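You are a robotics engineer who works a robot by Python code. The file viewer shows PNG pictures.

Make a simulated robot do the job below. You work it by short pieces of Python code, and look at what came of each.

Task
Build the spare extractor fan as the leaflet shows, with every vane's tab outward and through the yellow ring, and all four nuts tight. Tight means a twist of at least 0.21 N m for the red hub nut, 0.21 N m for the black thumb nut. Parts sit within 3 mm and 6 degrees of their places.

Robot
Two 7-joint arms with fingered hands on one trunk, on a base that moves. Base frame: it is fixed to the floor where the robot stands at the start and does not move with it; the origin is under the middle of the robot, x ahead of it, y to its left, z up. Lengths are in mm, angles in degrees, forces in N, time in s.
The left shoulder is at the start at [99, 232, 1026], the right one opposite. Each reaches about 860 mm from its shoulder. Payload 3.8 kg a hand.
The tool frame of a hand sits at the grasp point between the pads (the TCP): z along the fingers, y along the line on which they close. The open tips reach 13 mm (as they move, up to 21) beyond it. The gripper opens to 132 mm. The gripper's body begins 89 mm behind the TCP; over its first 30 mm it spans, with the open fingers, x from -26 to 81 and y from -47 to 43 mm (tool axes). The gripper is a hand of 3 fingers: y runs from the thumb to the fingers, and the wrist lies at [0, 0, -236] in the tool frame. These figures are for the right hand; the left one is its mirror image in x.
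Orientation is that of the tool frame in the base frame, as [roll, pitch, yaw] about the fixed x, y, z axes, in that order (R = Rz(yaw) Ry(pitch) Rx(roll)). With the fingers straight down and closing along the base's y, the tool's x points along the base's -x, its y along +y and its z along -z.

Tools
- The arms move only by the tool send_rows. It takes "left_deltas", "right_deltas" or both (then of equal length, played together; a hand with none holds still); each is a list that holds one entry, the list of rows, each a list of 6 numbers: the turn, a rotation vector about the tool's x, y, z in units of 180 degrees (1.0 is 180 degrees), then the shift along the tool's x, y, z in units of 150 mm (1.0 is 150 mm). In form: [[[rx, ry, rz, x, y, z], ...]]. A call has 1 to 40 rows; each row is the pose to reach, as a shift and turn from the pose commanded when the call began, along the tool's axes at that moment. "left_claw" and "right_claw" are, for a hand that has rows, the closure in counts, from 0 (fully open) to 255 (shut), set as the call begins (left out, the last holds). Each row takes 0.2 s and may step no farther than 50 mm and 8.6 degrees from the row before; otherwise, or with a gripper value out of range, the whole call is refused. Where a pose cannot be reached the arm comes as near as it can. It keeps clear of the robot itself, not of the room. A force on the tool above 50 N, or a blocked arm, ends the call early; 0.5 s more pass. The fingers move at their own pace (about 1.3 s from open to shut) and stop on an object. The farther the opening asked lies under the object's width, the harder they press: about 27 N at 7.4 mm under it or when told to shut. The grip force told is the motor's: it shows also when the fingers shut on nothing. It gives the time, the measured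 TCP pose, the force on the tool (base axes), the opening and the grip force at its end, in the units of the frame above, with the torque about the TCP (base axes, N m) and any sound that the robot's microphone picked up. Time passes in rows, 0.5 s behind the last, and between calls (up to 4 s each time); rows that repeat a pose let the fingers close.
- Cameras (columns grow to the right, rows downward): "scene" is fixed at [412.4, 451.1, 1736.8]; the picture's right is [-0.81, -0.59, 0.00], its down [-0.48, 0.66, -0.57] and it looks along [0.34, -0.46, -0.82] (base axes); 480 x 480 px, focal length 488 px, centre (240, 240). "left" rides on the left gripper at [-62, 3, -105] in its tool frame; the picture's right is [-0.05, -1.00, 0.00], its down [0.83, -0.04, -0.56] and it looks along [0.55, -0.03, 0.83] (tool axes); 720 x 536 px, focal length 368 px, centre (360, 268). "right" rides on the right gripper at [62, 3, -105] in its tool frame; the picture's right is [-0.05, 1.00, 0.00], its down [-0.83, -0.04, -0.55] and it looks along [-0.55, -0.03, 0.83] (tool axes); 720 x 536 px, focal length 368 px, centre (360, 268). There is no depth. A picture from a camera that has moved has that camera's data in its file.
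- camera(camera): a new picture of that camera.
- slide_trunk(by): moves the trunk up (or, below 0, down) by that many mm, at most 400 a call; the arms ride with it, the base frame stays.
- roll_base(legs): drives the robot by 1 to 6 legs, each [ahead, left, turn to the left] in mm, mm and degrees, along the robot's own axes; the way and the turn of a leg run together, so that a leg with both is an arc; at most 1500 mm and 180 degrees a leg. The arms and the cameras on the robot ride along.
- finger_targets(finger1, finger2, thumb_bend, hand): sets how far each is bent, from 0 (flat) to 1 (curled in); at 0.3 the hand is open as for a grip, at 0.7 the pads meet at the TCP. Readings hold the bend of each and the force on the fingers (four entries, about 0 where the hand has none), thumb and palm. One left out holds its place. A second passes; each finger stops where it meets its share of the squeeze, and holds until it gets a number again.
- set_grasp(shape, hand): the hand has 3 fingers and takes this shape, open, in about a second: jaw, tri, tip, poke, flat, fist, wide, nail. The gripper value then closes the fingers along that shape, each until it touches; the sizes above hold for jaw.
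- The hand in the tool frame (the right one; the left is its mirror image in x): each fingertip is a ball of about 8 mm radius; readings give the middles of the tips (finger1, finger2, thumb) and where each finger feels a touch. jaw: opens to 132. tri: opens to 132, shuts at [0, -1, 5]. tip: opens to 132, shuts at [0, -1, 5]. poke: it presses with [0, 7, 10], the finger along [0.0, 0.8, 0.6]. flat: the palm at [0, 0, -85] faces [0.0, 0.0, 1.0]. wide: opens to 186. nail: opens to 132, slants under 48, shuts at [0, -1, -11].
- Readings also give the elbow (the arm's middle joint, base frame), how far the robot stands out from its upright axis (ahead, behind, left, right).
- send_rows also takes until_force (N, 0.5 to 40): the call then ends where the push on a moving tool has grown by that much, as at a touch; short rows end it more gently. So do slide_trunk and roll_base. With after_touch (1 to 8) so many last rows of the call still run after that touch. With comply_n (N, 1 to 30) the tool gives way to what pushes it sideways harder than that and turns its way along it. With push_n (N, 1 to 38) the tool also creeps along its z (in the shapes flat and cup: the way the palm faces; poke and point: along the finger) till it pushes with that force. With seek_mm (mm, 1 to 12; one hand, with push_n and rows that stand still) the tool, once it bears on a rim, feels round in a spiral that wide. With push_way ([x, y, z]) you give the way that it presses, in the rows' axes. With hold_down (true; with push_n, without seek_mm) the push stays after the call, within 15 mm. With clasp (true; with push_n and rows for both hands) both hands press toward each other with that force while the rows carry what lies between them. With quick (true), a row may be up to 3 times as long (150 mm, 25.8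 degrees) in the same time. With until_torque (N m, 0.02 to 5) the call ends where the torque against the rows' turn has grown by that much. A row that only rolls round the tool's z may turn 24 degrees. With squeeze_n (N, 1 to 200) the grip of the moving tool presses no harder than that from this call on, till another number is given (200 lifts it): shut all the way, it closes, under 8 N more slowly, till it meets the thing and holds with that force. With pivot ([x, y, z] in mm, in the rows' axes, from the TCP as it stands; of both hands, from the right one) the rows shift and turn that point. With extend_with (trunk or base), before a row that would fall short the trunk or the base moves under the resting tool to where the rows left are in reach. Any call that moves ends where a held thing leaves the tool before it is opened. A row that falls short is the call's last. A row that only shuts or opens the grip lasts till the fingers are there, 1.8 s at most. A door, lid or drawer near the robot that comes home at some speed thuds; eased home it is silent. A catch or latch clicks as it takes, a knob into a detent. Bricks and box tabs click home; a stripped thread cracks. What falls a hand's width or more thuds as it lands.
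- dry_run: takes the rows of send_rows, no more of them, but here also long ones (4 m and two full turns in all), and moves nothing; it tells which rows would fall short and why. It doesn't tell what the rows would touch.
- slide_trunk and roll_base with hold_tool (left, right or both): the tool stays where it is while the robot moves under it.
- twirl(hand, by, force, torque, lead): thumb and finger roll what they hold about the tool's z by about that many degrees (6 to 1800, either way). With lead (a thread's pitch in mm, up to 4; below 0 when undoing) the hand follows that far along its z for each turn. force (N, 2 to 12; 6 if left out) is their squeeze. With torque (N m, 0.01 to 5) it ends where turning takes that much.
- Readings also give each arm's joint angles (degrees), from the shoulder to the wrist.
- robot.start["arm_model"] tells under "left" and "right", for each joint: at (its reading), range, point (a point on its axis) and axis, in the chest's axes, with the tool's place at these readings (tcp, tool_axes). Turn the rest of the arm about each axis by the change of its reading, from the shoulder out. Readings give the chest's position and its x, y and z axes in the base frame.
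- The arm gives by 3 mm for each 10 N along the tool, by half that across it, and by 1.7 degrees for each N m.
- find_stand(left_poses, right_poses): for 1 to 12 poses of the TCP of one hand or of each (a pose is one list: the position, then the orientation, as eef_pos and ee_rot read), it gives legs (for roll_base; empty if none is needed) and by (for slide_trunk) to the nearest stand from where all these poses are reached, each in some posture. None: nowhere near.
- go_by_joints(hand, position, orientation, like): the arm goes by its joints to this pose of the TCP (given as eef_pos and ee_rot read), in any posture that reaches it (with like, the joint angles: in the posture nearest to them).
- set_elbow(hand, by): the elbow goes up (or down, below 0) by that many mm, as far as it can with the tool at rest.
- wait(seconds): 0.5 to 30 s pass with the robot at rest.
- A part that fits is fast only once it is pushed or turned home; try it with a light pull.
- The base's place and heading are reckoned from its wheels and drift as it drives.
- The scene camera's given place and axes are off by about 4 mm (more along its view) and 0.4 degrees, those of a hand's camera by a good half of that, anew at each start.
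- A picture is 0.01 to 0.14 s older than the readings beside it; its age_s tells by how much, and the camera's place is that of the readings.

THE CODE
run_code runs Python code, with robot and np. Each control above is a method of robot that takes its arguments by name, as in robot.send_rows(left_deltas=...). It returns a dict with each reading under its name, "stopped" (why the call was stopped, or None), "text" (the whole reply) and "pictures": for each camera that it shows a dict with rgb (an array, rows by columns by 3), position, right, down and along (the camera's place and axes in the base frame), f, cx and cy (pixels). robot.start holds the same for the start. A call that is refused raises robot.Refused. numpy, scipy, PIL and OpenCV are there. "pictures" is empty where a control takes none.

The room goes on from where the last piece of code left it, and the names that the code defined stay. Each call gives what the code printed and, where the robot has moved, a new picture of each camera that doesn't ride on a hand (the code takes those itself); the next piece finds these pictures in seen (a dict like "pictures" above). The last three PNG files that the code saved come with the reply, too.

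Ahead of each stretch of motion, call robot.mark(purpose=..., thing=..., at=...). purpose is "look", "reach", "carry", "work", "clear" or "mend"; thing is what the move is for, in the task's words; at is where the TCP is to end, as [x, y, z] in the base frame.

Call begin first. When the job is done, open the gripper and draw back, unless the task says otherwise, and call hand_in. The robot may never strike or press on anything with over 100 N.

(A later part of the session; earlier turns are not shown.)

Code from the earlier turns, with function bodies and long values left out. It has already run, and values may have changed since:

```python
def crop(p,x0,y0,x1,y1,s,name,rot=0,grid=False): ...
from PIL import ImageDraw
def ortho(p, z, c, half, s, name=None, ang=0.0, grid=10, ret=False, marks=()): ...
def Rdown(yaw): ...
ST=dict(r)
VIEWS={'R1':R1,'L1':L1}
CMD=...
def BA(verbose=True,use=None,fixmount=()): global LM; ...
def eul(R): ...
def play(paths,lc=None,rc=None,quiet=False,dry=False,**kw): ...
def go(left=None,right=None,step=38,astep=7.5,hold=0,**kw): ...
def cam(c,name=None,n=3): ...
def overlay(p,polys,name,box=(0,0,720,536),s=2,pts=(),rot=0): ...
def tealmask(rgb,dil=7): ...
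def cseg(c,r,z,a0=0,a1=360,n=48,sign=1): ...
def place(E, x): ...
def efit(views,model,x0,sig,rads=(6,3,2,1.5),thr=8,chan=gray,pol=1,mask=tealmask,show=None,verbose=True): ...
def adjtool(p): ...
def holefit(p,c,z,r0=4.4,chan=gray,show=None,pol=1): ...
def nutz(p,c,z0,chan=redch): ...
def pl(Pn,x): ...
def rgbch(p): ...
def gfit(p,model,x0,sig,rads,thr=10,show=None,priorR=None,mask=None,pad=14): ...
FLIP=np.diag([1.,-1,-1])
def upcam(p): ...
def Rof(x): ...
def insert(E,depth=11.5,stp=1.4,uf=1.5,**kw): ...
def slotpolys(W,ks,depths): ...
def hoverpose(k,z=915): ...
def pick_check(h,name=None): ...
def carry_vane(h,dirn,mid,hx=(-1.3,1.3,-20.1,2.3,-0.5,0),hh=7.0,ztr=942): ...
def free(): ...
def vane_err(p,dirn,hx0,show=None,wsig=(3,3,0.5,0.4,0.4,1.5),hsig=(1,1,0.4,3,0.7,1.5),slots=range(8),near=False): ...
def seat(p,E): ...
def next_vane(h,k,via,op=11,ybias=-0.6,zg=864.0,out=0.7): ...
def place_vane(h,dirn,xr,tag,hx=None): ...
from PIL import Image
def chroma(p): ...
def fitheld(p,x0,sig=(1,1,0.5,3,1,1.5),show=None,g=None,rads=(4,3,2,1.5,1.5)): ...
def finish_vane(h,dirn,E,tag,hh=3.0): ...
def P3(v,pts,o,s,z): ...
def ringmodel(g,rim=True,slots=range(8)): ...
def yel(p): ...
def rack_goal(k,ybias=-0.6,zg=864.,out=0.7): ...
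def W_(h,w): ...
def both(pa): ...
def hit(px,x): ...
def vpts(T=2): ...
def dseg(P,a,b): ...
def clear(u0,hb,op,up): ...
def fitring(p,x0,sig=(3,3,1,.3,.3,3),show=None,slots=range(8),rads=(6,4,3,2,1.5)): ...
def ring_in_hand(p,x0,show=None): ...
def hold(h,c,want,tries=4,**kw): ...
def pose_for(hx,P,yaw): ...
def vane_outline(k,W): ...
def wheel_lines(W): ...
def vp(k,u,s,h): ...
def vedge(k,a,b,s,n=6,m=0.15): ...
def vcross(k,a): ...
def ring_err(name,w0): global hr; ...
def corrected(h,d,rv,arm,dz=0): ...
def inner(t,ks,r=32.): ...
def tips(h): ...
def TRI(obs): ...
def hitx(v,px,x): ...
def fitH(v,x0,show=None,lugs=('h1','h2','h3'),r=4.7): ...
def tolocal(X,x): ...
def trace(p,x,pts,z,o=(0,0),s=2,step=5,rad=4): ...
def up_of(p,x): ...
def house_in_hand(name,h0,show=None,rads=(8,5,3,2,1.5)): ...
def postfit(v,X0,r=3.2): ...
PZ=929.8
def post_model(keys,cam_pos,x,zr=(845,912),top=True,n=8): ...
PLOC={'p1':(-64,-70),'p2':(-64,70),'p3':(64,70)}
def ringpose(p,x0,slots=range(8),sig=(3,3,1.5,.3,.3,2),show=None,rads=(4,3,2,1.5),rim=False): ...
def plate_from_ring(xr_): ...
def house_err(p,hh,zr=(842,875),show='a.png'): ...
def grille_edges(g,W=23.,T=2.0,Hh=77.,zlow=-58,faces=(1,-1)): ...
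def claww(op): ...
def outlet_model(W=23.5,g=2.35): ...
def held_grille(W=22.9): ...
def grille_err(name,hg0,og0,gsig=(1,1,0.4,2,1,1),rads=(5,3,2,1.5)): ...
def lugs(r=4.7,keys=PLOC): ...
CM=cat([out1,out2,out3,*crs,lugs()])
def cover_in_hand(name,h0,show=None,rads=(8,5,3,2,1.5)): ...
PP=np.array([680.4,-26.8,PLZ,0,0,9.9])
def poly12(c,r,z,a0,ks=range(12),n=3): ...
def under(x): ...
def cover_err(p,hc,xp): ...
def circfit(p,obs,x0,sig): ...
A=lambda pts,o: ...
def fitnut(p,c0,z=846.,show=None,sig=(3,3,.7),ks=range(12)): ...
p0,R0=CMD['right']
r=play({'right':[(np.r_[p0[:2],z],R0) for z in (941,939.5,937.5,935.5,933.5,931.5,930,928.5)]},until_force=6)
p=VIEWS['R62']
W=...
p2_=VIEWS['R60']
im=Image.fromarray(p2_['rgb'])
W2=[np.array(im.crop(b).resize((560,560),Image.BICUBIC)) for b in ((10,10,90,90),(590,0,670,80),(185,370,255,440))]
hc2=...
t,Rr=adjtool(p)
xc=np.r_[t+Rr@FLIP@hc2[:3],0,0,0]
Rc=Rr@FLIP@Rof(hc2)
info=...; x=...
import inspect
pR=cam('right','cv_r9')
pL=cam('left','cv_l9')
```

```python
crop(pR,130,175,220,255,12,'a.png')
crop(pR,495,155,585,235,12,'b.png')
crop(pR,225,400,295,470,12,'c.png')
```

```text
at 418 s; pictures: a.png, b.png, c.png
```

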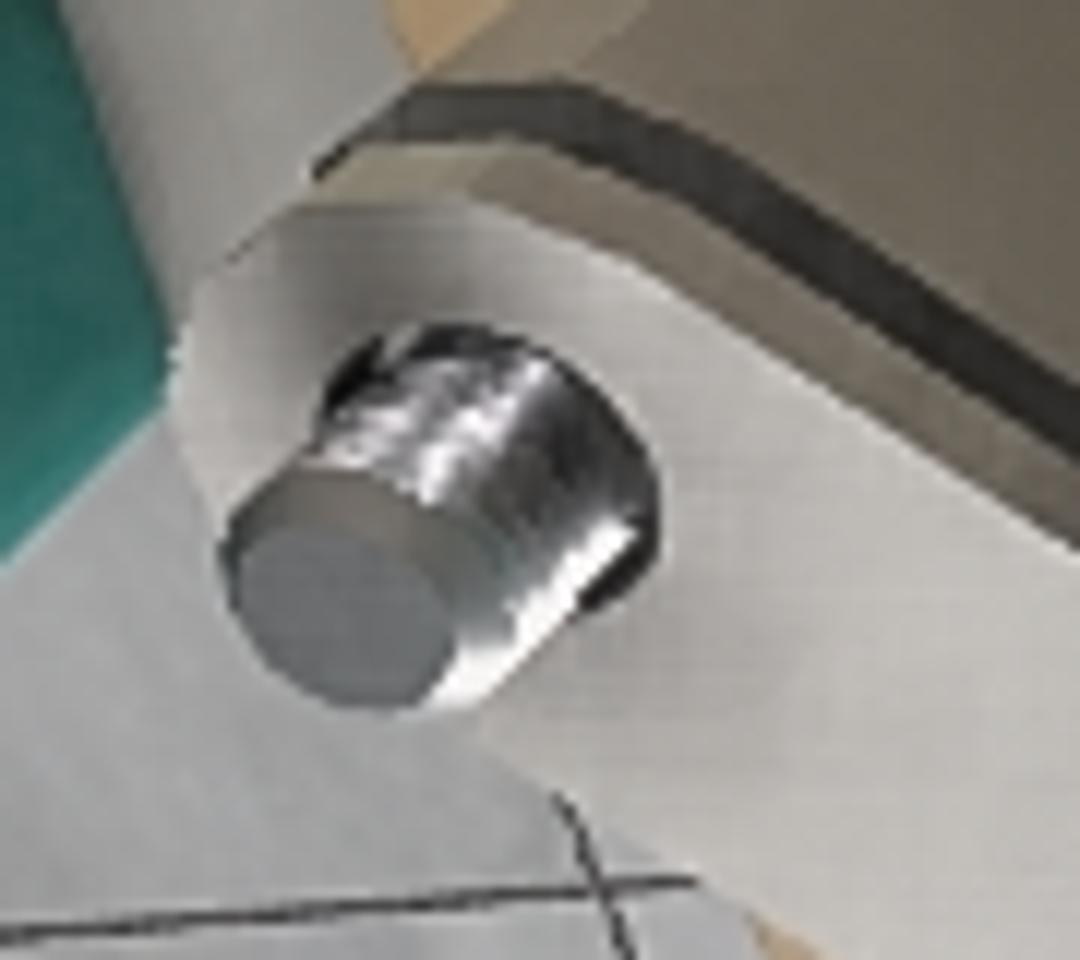

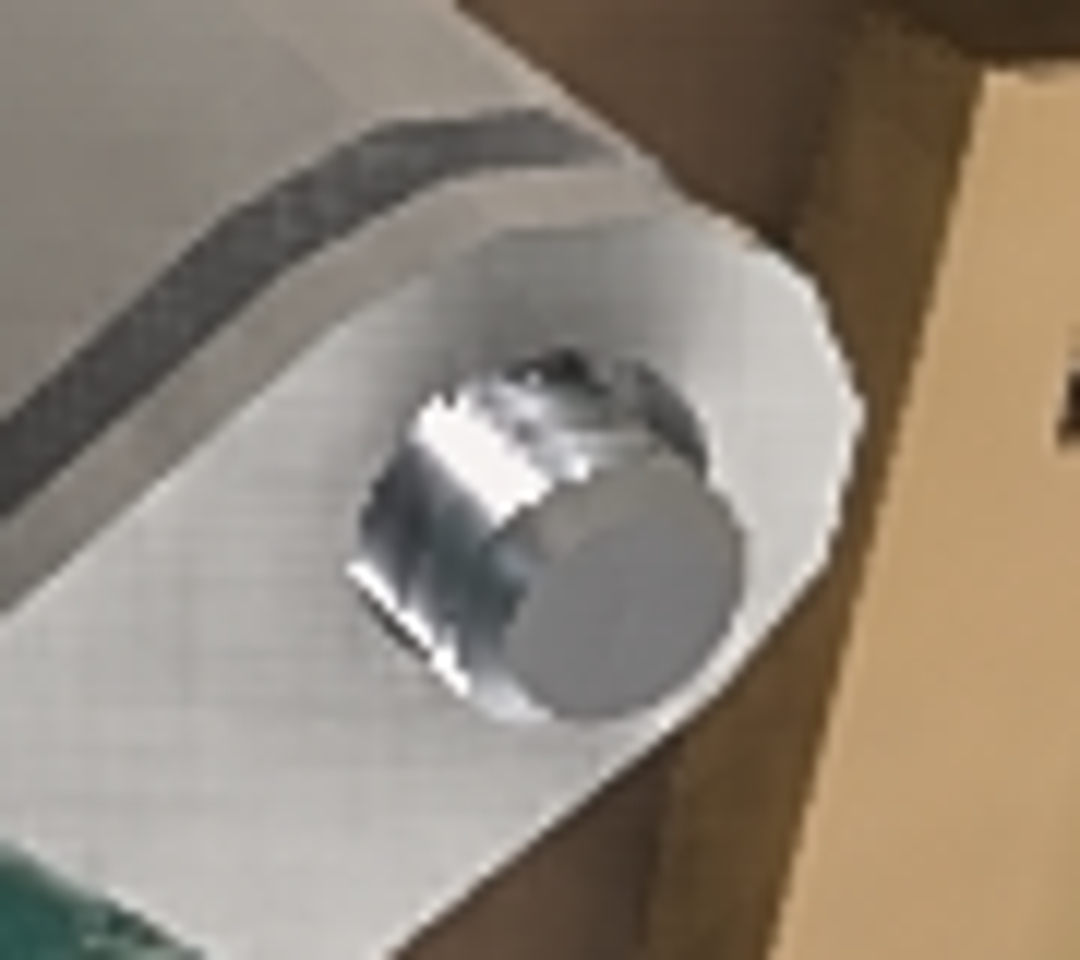

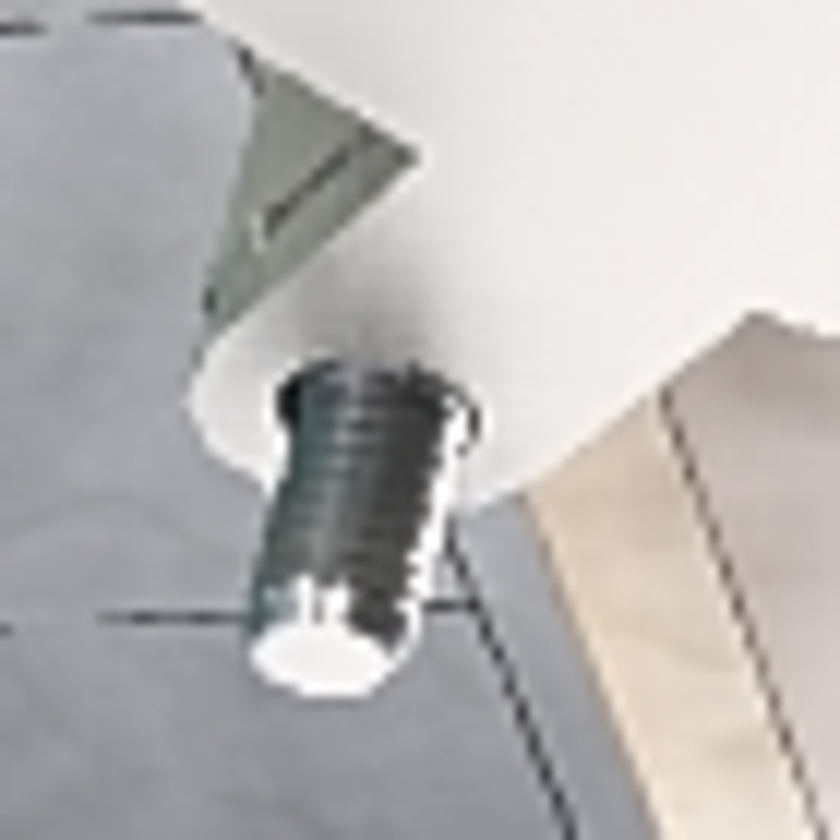

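```python
p0,R0=CMD['right']
d=np.array([-0.74,-0.67,0])
robot.mark(purpose='mend',thing='white cover',at=(p0+3*d-[0,0,4]).tolist())
path=[(p0,R0)]*2+[(p0+d*s,R0) for s in (0.5,1,1.5,2,2.5,3,3,3,3)]
r=play({'right':path},push_n=2.5)
print(r['text'][:900])
pL=cam('left','cv_l10'); crop(pL,130,430,370,536,5,'c.png',rot=180)
```

```text
right pos [668.0, 30.9, 935.8] rot [179.9, 0.0, 99.7] err [ 0.3 -0.5  0.9] F [0.2, 0.6, 2.0] T [0.02, 0.03, -0.02] open 6.2 grip 0.1
   ['clock: 420.5'] | stopped: None
clock: 420.5
left_eef_pos: [744.7, 285.3, 959.5]
left_ee_rot: [-179.8, -0.1, -82.8]
left_wrist_force: [-0.1, 0.1, -0.2]
left_mean force: [0.07, -0.16, 0.21]
left_torque: [0.0, 0.01, 0.01]
left_opening: 163.0
left_finger_force: 0.0
left_shape: wide
left_bend: [0.15, 0.14, 0.03]
left_finger forces: [0.1, 0.1, 0.0, 0.0, 0.1, 0.0]
left_fingertips: [[-12.0, 91.5, -5.0], [12.4, 91.0, -4.7], [0.4, -92.6, -6.8]]
left_joint angles: [89.1, 71.5, -65.8, 99.7, -85.5, 90.5, 45.8]
left_elbow: [492.7, 447.3, 1191.1]
right_eef_pos: [668.0, 30.9, 935.8]
right_ee_rot: [179.9, 0.0, 99.7]
right_wrist_force: [0.2, 0.6, 2.0]
right_mean force: [0.16, 0.47, 2.39]
right_torque: [0.02, 0.03, -0.02]
right_opening: 6.2
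right_finger_force: 0.1
right_shape: wide
right_bend: [0.68, 0.68, 0.68]
right_finger forces: [1.9, 0.0, 0.0, 0.1, 0.0, 0.0]
right_fingertips: [[12.6, 11.1, 5.4], [-11.6, 10.8, 5.8], [0.0, -12.3, 4.2
cam cv_l10 tool [744.4  285.13 959.89] camerr [-1.4  0.1  0. ]
at 421 s; pictures: scene, c.png
```

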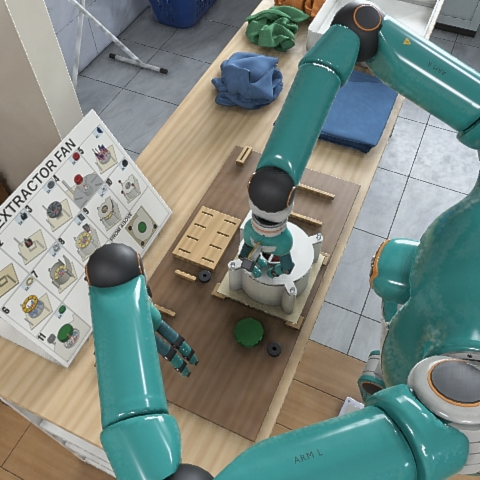

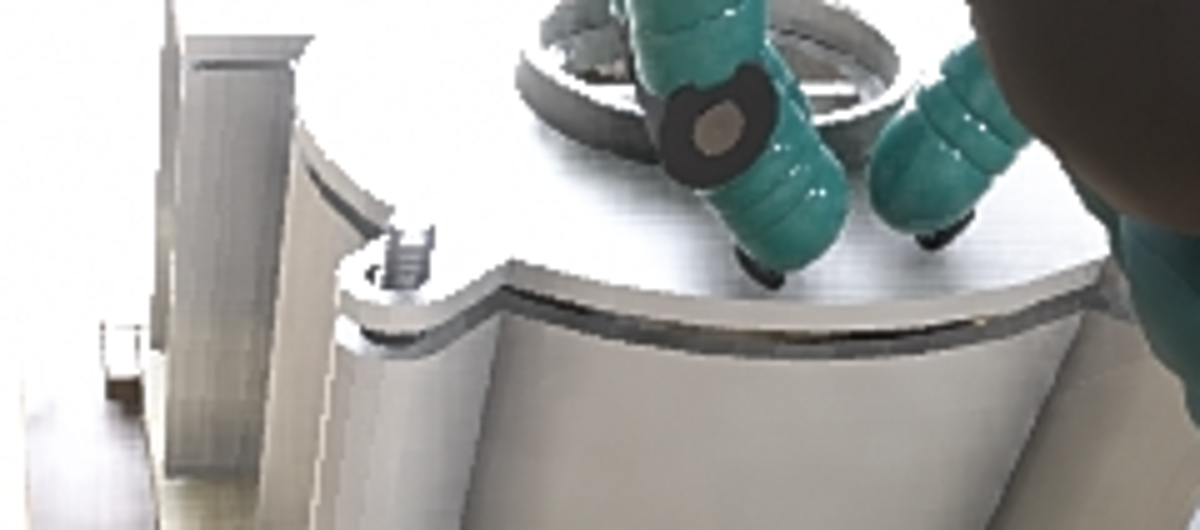

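```python
C=np.array([684.2,-21.1]);f2=np.array([-11.6,10.8,0])
def pf(ang,rad,yaw,z):
    Rr=Rdown(yaw);c=C+rad*np.array([np.cos(np.radians(ang)),np.sin(np.radians(ang))])
    return np.r_[c,z]-Rr@f2,Rr
w=[pf(90,44,98,938),pf(75,44.5,93,938),pf(58,44,87,937.5),pf(42,43,82,936.6)]
print([a[0] for a in w])
robot.mark(purpose='mend',thing='white cover',at=pf(42,37,82,936.6)[0].tolist())
r=go(right=w,step=10,astep=5)
if not r['stopped']:
    r=play({'right':[pf(42,s,82,936.4) for s in (42,41,40,39.2,38.4,37.7,37,37)]},until_force=3)
    print(r['right_finger forces'],r['right_touch'])
pL=cam('left','cv_l11'); crop(pL,130,430,370,536,5,'c.png',rot=180)
pR=cam('right','cv_r11');Image.fromarray(pR['rgb']).resize((1440,1072),Image.BICUBIC).save('a.png')
```

```text
[array([671.89,  32.88, 938.  ]), array([684.33,  32.9 , 938.  ]), array([697.34,  28.36, 937.5 ]), array([707.07,  20.66, 936.6 ])]
right pos [706.7, 19.2, 936.0] rot [-179.7, 0.2, 81.9] err [-0.4 -1.5 -0.6] F [-0.3, -0.5, 0.1] T [0.01, -0.02, 0.03] open 6.0 grip 0.0
   ['clock: 422.2'] | stopped: None
right pos [703.4, 17.8, 936.8] rot [-179.8, 0.2, 82.0] err [0.8 1.3 0.4] F [0.4, -0.2, -0.1] T [-0.04, 0.02, 0.0] open 6.0 grip 0.0
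   ['clock: 423.9'] | stopped: None
Traceback (most recent call last):
  File "code171", line 11, in <module>
    print(r['right_finger forces'],r['right_touch'])
                                   ~^^^^^^^^^^^^^^^
KeyError: 'right_touch'
at 424 s; pictures: scene
```

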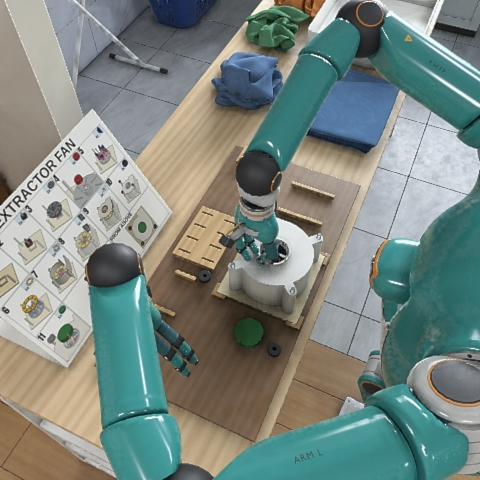

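```python
pL=cam('left','cv_l11'); crop(pL,130,430,370,536,5,'c.png',rot=180)
pR=cam('right','cv_r11');Image.fromarray(pR['rgb']).resize((1440,1072),Image.BICUBIC).save('a.png')
print(CMD['right'][0],r['right_finger forces'])
```

```text
cam cv_l11 tool [744.43 285.07 959.92] camerr [-1.4  0.   0.1]
cam cv_r11 tool [702.97  17.69 936.22] camerr [ 0.5  2.3 -0.8]
[702.58  16.51 936.4 ] [0.0, 0.0, 0.0, 0.0, 0.0, 0.0]
at 424 s; pictures: c.png, a.png
```

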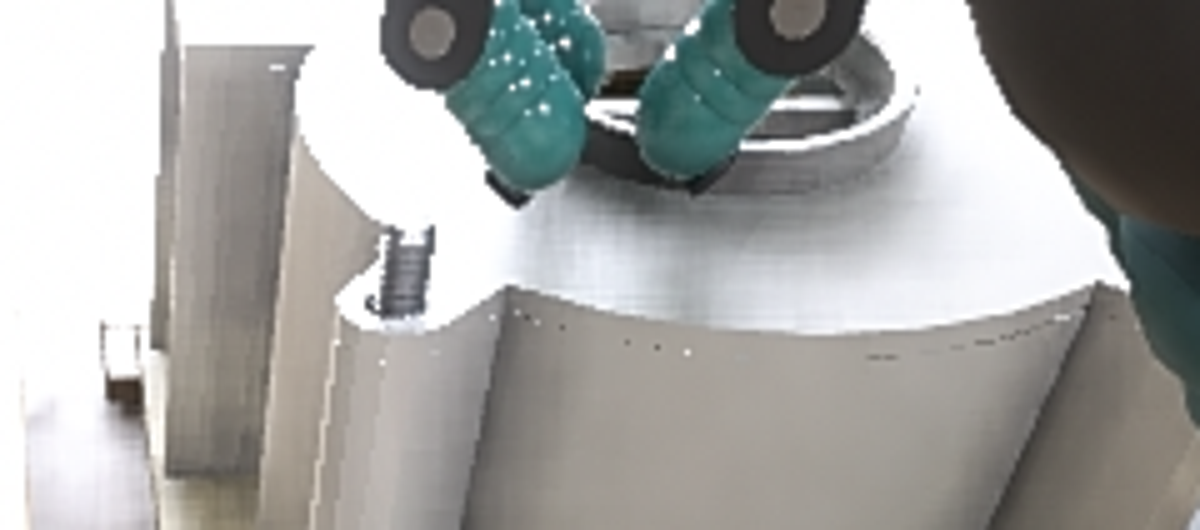

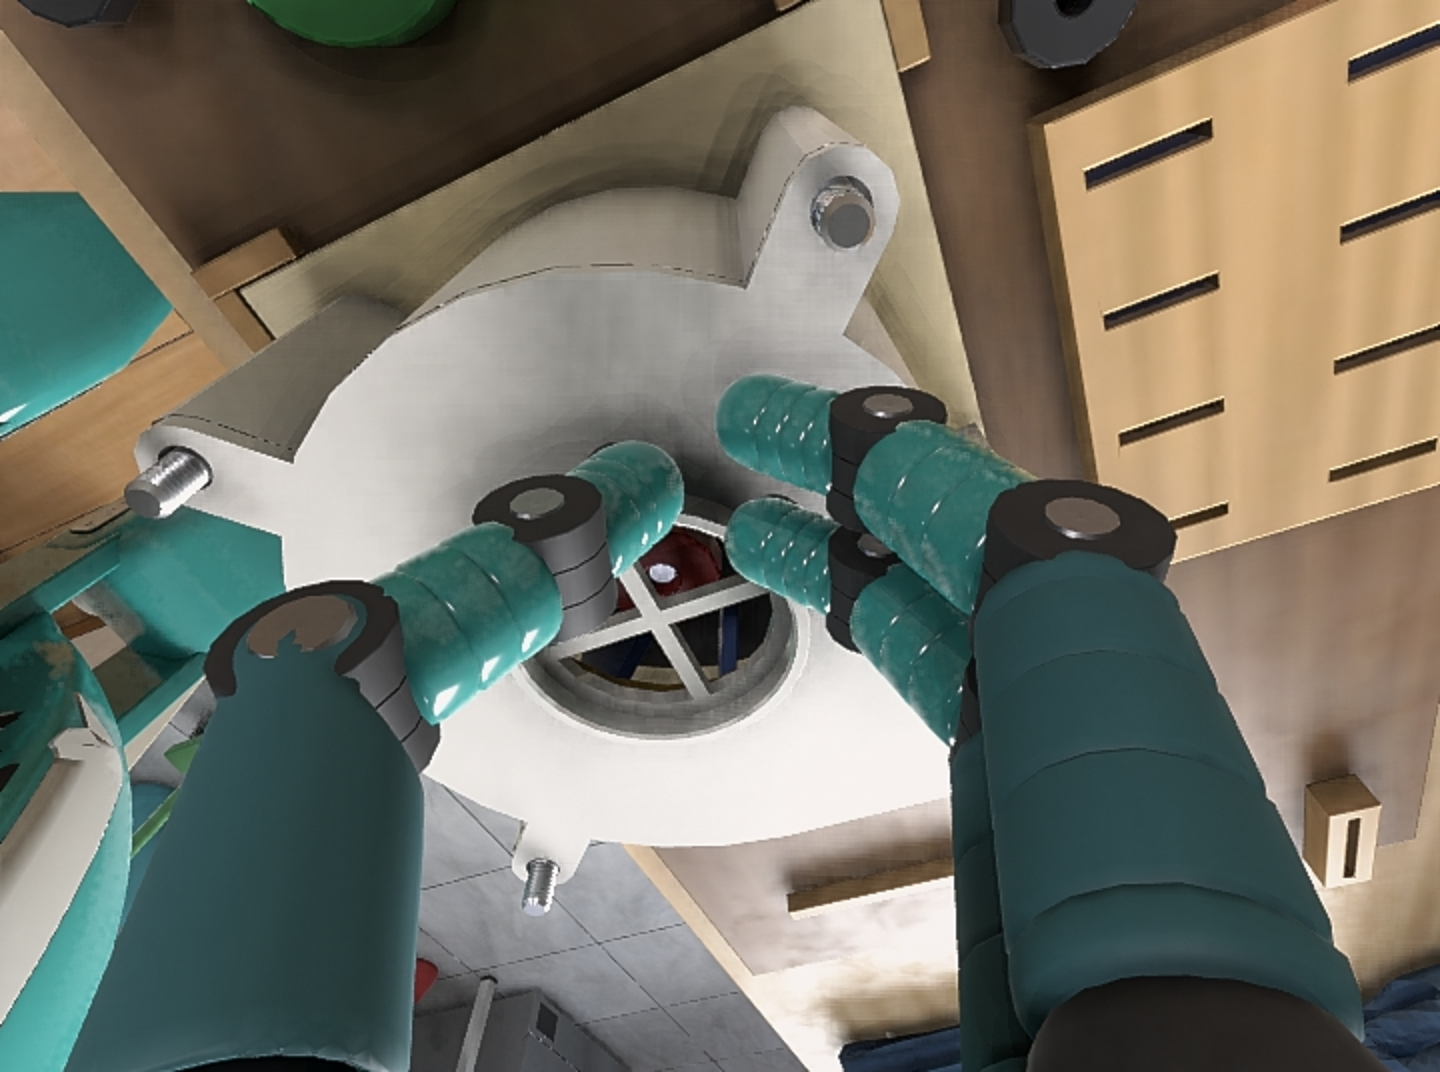

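```python
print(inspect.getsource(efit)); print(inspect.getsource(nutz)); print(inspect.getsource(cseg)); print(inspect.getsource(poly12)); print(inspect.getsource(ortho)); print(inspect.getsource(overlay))
print(LM, PP, PLOC, PZ)
x,info=holefit(pL,(750.2,299.3),846.,show='a.png');print(x,info)
print([k for k in VIEWS])
```

```text
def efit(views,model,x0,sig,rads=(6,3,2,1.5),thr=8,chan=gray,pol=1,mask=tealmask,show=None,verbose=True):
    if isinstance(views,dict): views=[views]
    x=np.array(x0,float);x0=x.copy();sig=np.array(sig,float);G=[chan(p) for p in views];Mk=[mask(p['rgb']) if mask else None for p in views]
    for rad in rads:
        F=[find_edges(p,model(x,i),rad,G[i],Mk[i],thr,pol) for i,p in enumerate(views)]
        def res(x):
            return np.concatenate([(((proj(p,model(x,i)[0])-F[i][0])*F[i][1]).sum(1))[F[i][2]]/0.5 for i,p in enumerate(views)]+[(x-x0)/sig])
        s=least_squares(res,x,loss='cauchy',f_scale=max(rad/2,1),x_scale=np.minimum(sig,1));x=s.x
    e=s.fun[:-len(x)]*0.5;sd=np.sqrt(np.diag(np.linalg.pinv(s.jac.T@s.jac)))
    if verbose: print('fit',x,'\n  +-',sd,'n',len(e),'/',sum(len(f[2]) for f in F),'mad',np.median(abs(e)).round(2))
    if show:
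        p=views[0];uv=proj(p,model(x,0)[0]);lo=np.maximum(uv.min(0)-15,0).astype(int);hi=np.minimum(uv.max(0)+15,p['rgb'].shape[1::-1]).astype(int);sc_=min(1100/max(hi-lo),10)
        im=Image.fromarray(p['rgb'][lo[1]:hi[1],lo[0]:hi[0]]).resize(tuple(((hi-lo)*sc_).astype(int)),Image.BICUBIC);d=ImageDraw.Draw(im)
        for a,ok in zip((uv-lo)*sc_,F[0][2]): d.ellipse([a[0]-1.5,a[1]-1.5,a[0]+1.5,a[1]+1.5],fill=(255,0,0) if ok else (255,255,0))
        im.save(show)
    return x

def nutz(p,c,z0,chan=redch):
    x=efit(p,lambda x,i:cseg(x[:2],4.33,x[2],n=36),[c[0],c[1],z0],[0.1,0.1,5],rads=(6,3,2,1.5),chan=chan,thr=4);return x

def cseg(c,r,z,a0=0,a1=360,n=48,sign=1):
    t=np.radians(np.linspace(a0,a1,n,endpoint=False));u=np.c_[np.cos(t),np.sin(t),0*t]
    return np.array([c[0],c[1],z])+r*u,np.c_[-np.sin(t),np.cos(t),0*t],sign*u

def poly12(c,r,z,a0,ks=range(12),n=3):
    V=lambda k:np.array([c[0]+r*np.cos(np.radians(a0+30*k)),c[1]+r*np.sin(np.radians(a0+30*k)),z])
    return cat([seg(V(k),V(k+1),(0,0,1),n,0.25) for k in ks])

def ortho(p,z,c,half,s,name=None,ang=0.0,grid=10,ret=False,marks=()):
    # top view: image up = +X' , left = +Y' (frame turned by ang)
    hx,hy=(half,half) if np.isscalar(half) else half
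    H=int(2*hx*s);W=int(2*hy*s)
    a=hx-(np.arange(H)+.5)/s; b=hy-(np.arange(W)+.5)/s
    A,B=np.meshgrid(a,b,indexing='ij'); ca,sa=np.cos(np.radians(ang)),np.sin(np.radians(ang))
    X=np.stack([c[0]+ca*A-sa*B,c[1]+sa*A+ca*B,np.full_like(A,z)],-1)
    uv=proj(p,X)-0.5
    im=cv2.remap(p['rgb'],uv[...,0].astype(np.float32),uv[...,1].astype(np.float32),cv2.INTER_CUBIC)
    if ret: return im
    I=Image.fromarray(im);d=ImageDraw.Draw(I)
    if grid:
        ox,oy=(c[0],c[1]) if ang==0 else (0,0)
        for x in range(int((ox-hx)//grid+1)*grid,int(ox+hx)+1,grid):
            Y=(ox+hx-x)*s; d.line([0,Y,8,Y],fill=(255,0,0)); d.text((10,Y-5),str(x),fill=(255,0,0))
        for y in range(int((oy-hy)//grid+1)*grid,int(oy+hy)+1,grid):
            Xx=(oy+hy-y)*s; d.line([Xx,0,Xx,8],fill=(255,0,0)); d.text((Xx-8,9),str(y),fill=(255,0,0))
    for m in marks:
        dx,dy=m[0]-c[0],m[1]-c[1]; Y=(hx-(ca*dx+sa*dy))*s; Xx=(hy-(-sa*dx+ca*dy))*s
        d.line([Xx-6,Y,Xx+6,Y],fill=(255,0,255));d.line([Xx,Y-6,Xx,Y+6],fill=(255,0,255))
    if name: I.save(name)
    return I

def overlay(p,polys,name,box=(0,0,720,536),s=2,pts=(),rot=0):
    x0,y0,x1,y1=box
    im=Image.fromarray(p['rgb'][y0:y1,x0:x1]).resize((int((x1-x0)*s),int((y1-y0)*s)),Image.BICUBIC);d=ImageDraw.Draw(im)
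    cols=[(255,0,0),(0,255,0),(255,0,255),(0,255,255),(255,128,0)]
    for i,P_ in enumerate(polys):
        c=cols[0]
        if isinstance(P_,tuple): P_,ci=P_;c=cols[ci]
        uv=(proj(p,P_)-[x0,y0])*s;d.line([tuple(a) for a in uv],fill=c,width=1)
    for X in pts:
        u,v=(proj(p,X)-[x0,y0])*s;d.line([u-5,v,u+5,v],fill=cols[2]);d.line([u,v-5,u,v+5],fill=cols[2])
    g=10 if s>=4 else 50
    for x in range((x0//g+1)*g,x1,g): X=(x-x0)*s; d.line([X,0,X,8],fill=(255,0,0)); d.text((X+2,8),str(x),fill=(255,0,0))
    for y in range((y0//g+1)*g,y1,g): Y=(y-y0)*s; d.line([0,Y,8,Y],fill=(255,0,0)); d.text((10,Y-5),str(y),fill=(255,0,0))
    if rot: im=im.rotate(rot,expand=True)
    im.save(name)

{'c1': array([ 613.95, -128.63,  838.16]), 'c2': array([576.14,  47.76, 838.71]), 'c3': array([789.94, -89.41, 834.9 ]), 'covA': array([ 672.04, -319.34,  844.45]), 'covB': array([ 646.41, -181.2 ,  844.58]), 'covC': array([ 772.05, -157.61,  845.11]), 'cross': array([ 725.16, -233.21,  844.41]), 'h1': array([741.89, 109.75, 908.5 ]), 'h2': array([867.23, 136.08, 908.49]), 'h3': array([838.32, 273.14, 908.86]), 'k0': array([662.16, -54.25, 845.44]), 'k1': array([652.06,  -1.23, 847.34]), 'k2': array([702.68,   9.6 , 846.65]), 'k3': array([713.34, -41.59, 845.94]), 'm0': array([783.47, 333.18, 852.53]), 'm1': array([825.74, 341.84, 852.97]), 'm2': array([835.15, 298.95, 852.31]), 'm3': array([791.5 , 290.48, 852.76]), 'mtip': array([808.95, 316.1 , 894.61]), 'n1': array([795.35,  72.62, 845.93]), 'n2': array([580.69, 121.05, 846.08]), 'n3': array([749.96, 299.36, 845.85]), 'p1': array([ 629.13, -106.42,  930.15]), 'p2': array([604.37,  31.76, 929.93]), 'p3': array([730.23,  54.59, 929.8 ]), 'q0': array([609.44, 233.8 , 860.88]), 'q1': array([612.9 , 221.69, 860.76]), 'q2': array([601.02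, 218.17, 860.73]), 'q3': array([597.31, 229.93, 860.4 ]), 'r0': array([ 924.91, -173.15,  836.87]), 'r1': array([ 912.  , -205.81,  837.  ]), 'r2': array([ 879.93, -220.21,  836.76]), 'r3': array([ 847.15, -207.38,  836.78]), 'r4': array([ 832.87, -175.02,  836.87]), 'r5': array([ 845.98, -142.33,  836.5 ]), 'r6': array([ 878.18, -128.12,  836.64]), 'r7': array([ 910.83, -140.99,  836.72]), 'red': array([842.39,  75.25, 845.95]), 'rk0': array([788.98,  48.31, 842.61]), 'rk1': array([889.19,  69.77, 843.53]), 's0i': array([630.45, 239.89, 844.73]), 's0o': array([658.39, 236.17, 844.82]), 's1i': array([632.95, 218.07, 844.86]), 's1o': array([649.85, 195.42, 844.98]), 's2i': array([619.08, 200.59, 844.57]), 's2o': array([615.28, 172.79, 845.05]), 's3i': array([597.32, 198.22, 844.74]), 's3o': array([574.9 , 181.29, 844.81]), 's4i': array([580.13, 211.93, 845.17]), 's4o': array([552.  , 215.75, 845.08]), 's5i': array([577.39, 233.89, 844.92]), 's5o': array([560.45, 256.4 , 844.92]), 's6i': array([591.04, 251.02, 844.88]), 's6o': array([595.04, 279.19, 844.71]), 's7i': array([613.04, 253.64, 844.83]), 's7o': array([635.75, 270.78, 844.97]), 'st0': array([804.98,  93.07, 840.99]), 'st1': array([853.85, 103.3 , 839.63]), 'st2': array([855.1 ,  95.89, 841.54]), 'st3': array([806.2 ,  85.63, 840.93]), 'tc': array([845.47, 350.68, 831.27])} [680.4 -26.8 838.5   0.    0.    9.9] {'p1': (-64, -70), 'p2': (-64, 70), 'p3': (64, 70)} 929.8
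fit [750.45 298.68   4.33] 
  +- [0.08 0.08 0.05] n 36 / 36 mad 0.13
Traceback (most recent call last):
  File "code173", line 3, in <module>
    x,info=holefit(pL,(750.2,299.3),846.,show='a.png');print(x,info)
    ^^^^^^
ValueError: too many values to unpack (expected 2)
at 424 s; pictures: a.png
```

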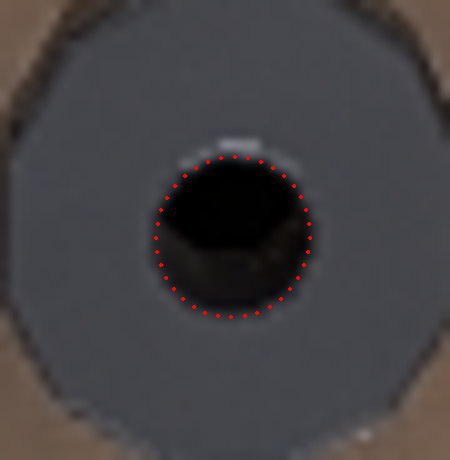

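```python
print(list(VIEWS.keys()))
Image.fromarray(pL['rgb']).resize((1440,1072),Image.BICUBIC).rotate(90,expand=True).save('a.png')
import os; print(sorted(os.listdir('.'))[:200])
```

```text
['R1', 'L1', 'L2', 'R2', 'S', 'L3', 'L4', 'L5', 'L6', 'L7', 'L8', 'L9', 'L10', 'L11', 'L12', 'L13', 'L15', 'L16', 'L17', 'L18', 'L19', 'L20', 'L21', 'L22', 'L23', 'R3', 'L24', 'L25', 'L26', 'L27', 'L28', 'L29', 'L30', 'L31', 'R4', 'L32', 'R5', 'R6', 'R7', 'L33', 'R8', 'R9', 'L34', 'R10', 'R11', 'L35', 'R12', 'R13', 'R14', 'R15', 'R16', 'R17a', 'R17b', 'R18a', 'R18b', 'R18c', 'R19', 'R20a', 'R20b', 'R20c', 'R21', 'R22a', 'R22b', 'R22c', 'R23', 'R24a', 'R24b', 'R24c', 'L40', 'R25', 'L41a', 'L41b', 'L41c', 'L42', 'L43', 'L44a', 'L44b', 'L44c', 'L44d', 'L44e', 'L44f', 'R26', 'L45', 'R27', 'R28', 'L46', 'R29', 'R30', 'R31', 'R32', 'L47', 'R33', 'L48', 'R34', 'L49', 'R35', 'L50', 'R36', 'R37', 'L51', 'R38', 'R39', 'L52', 'R40', 'L53', 'R41', 'R42', 'L54', 'R43', 'R44', 'L55', 'R45', 'L56', 'L57', 'L58', 'L59', 'S2', 'L60', 'L61', 'L62', 'L63', 'R46', 'R47', 'R48', 'R49', 'R50', 'R51', 'R52', 'R53', 'L64', 'R54', 'R55', 'R56', 'R57', 'R58', 'L65', 'R59', 'L66', 'R60', 'L67', 'R61', 'L68', 'R62', 'L69', 'cv_r9', 'cv_l9', 'cv_l10', 'cv_l11', 'cv_r11']
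['.link', '.mark', '.new', '.shown', 'a.png', 'b.png', 'c.png', 'left.png', 'now.json', 'pics', 'printed.txt', 'right.png', 'scene.png']
at 424 s; pictures: a.png
```

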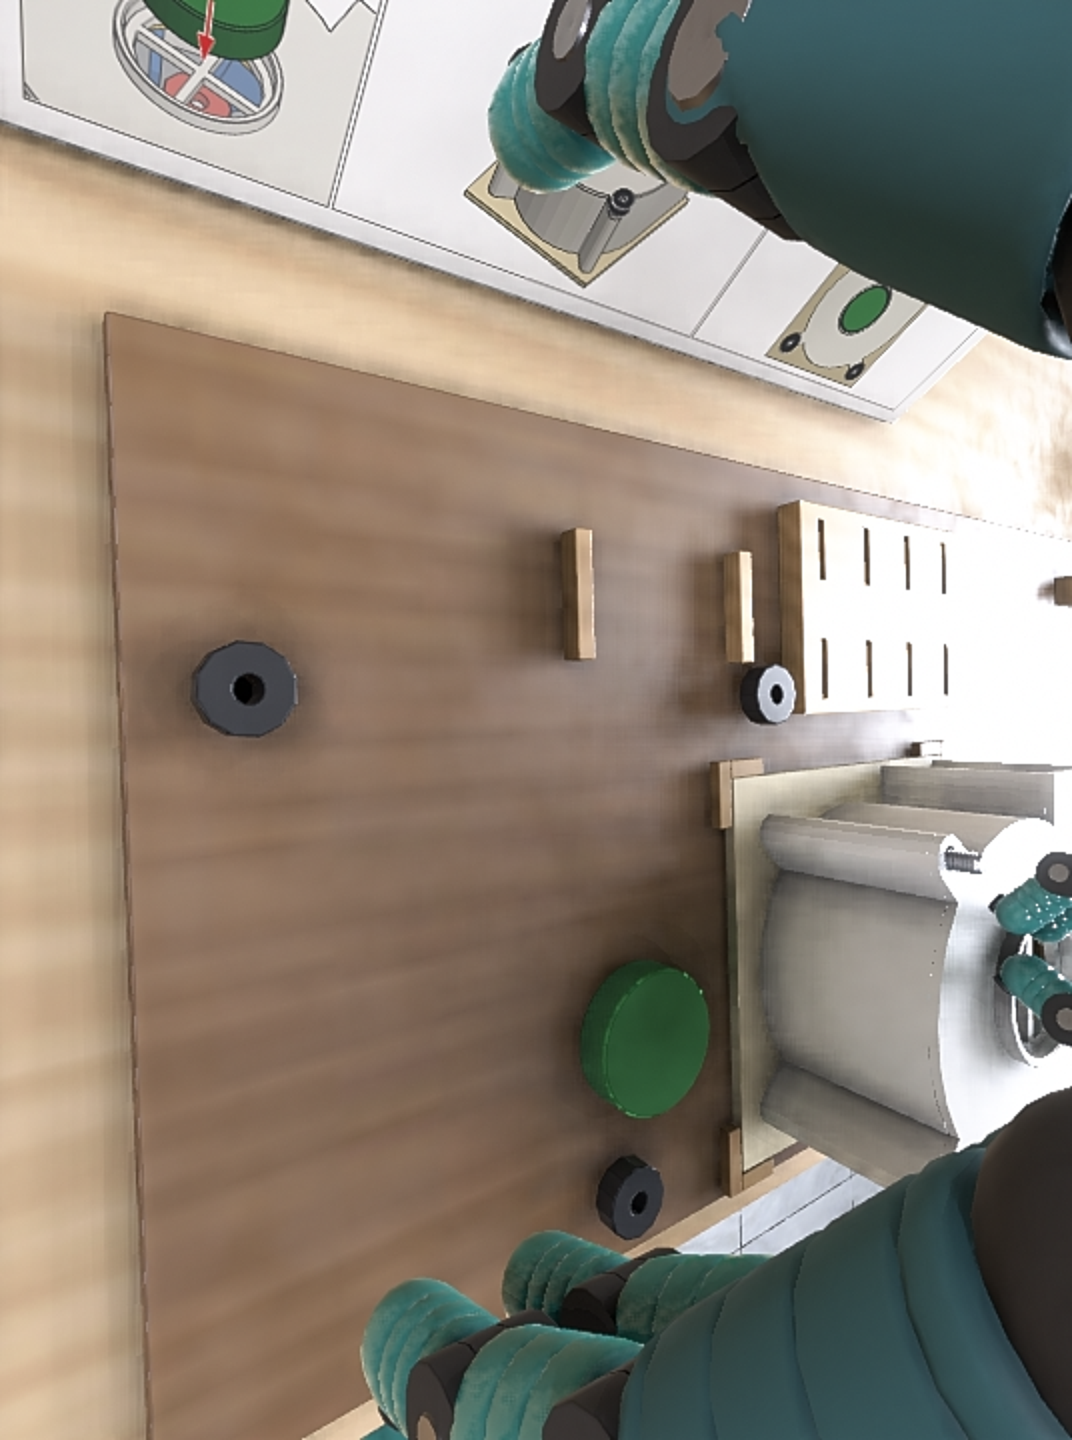

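```python
ks=[k for k in VIEWS if k[0]=='L'][:70]
W=180;H=134
sheet=Image.new('RGB',(W*10,H*7))
for i,k in enumerate(ks):
    im=Image.fromarray(VIEWS[k]['rgb']).resize((W,H));ImageDraw.Draw(im).text((3,3),k,fill=(255,0,0));sheet.paste(im,((i%10)*W,(i//10)*H))
sheet.save('a.png')
```

```text
at 424 s; pictures: a.png
```

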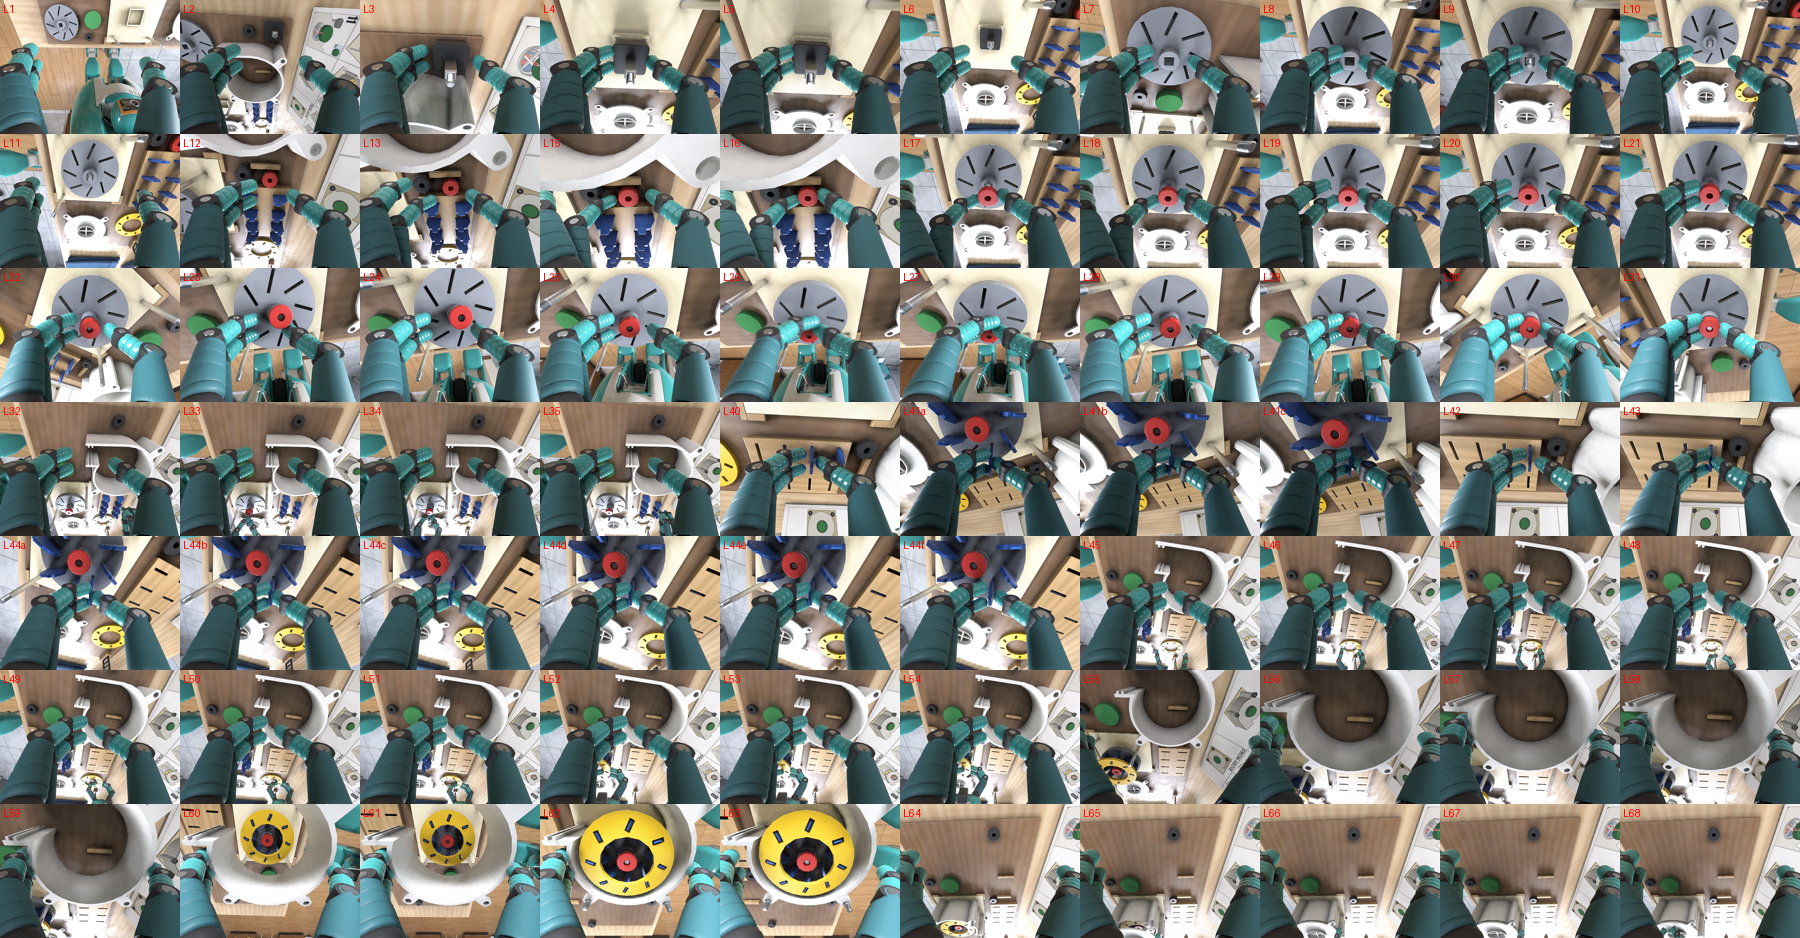

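```python
crop(VIEWS['L2'],480,20,720,536,3,'a.png',rot=90)
s=cam('scene',None)
crop(s,70,160,170,260,10,'b.png',rot=-40)
crop(pL,520,0,720,420,4,'c.png',rot=70)
```

```text
at 424 s; pictures: a.png, b.png, c.png
```

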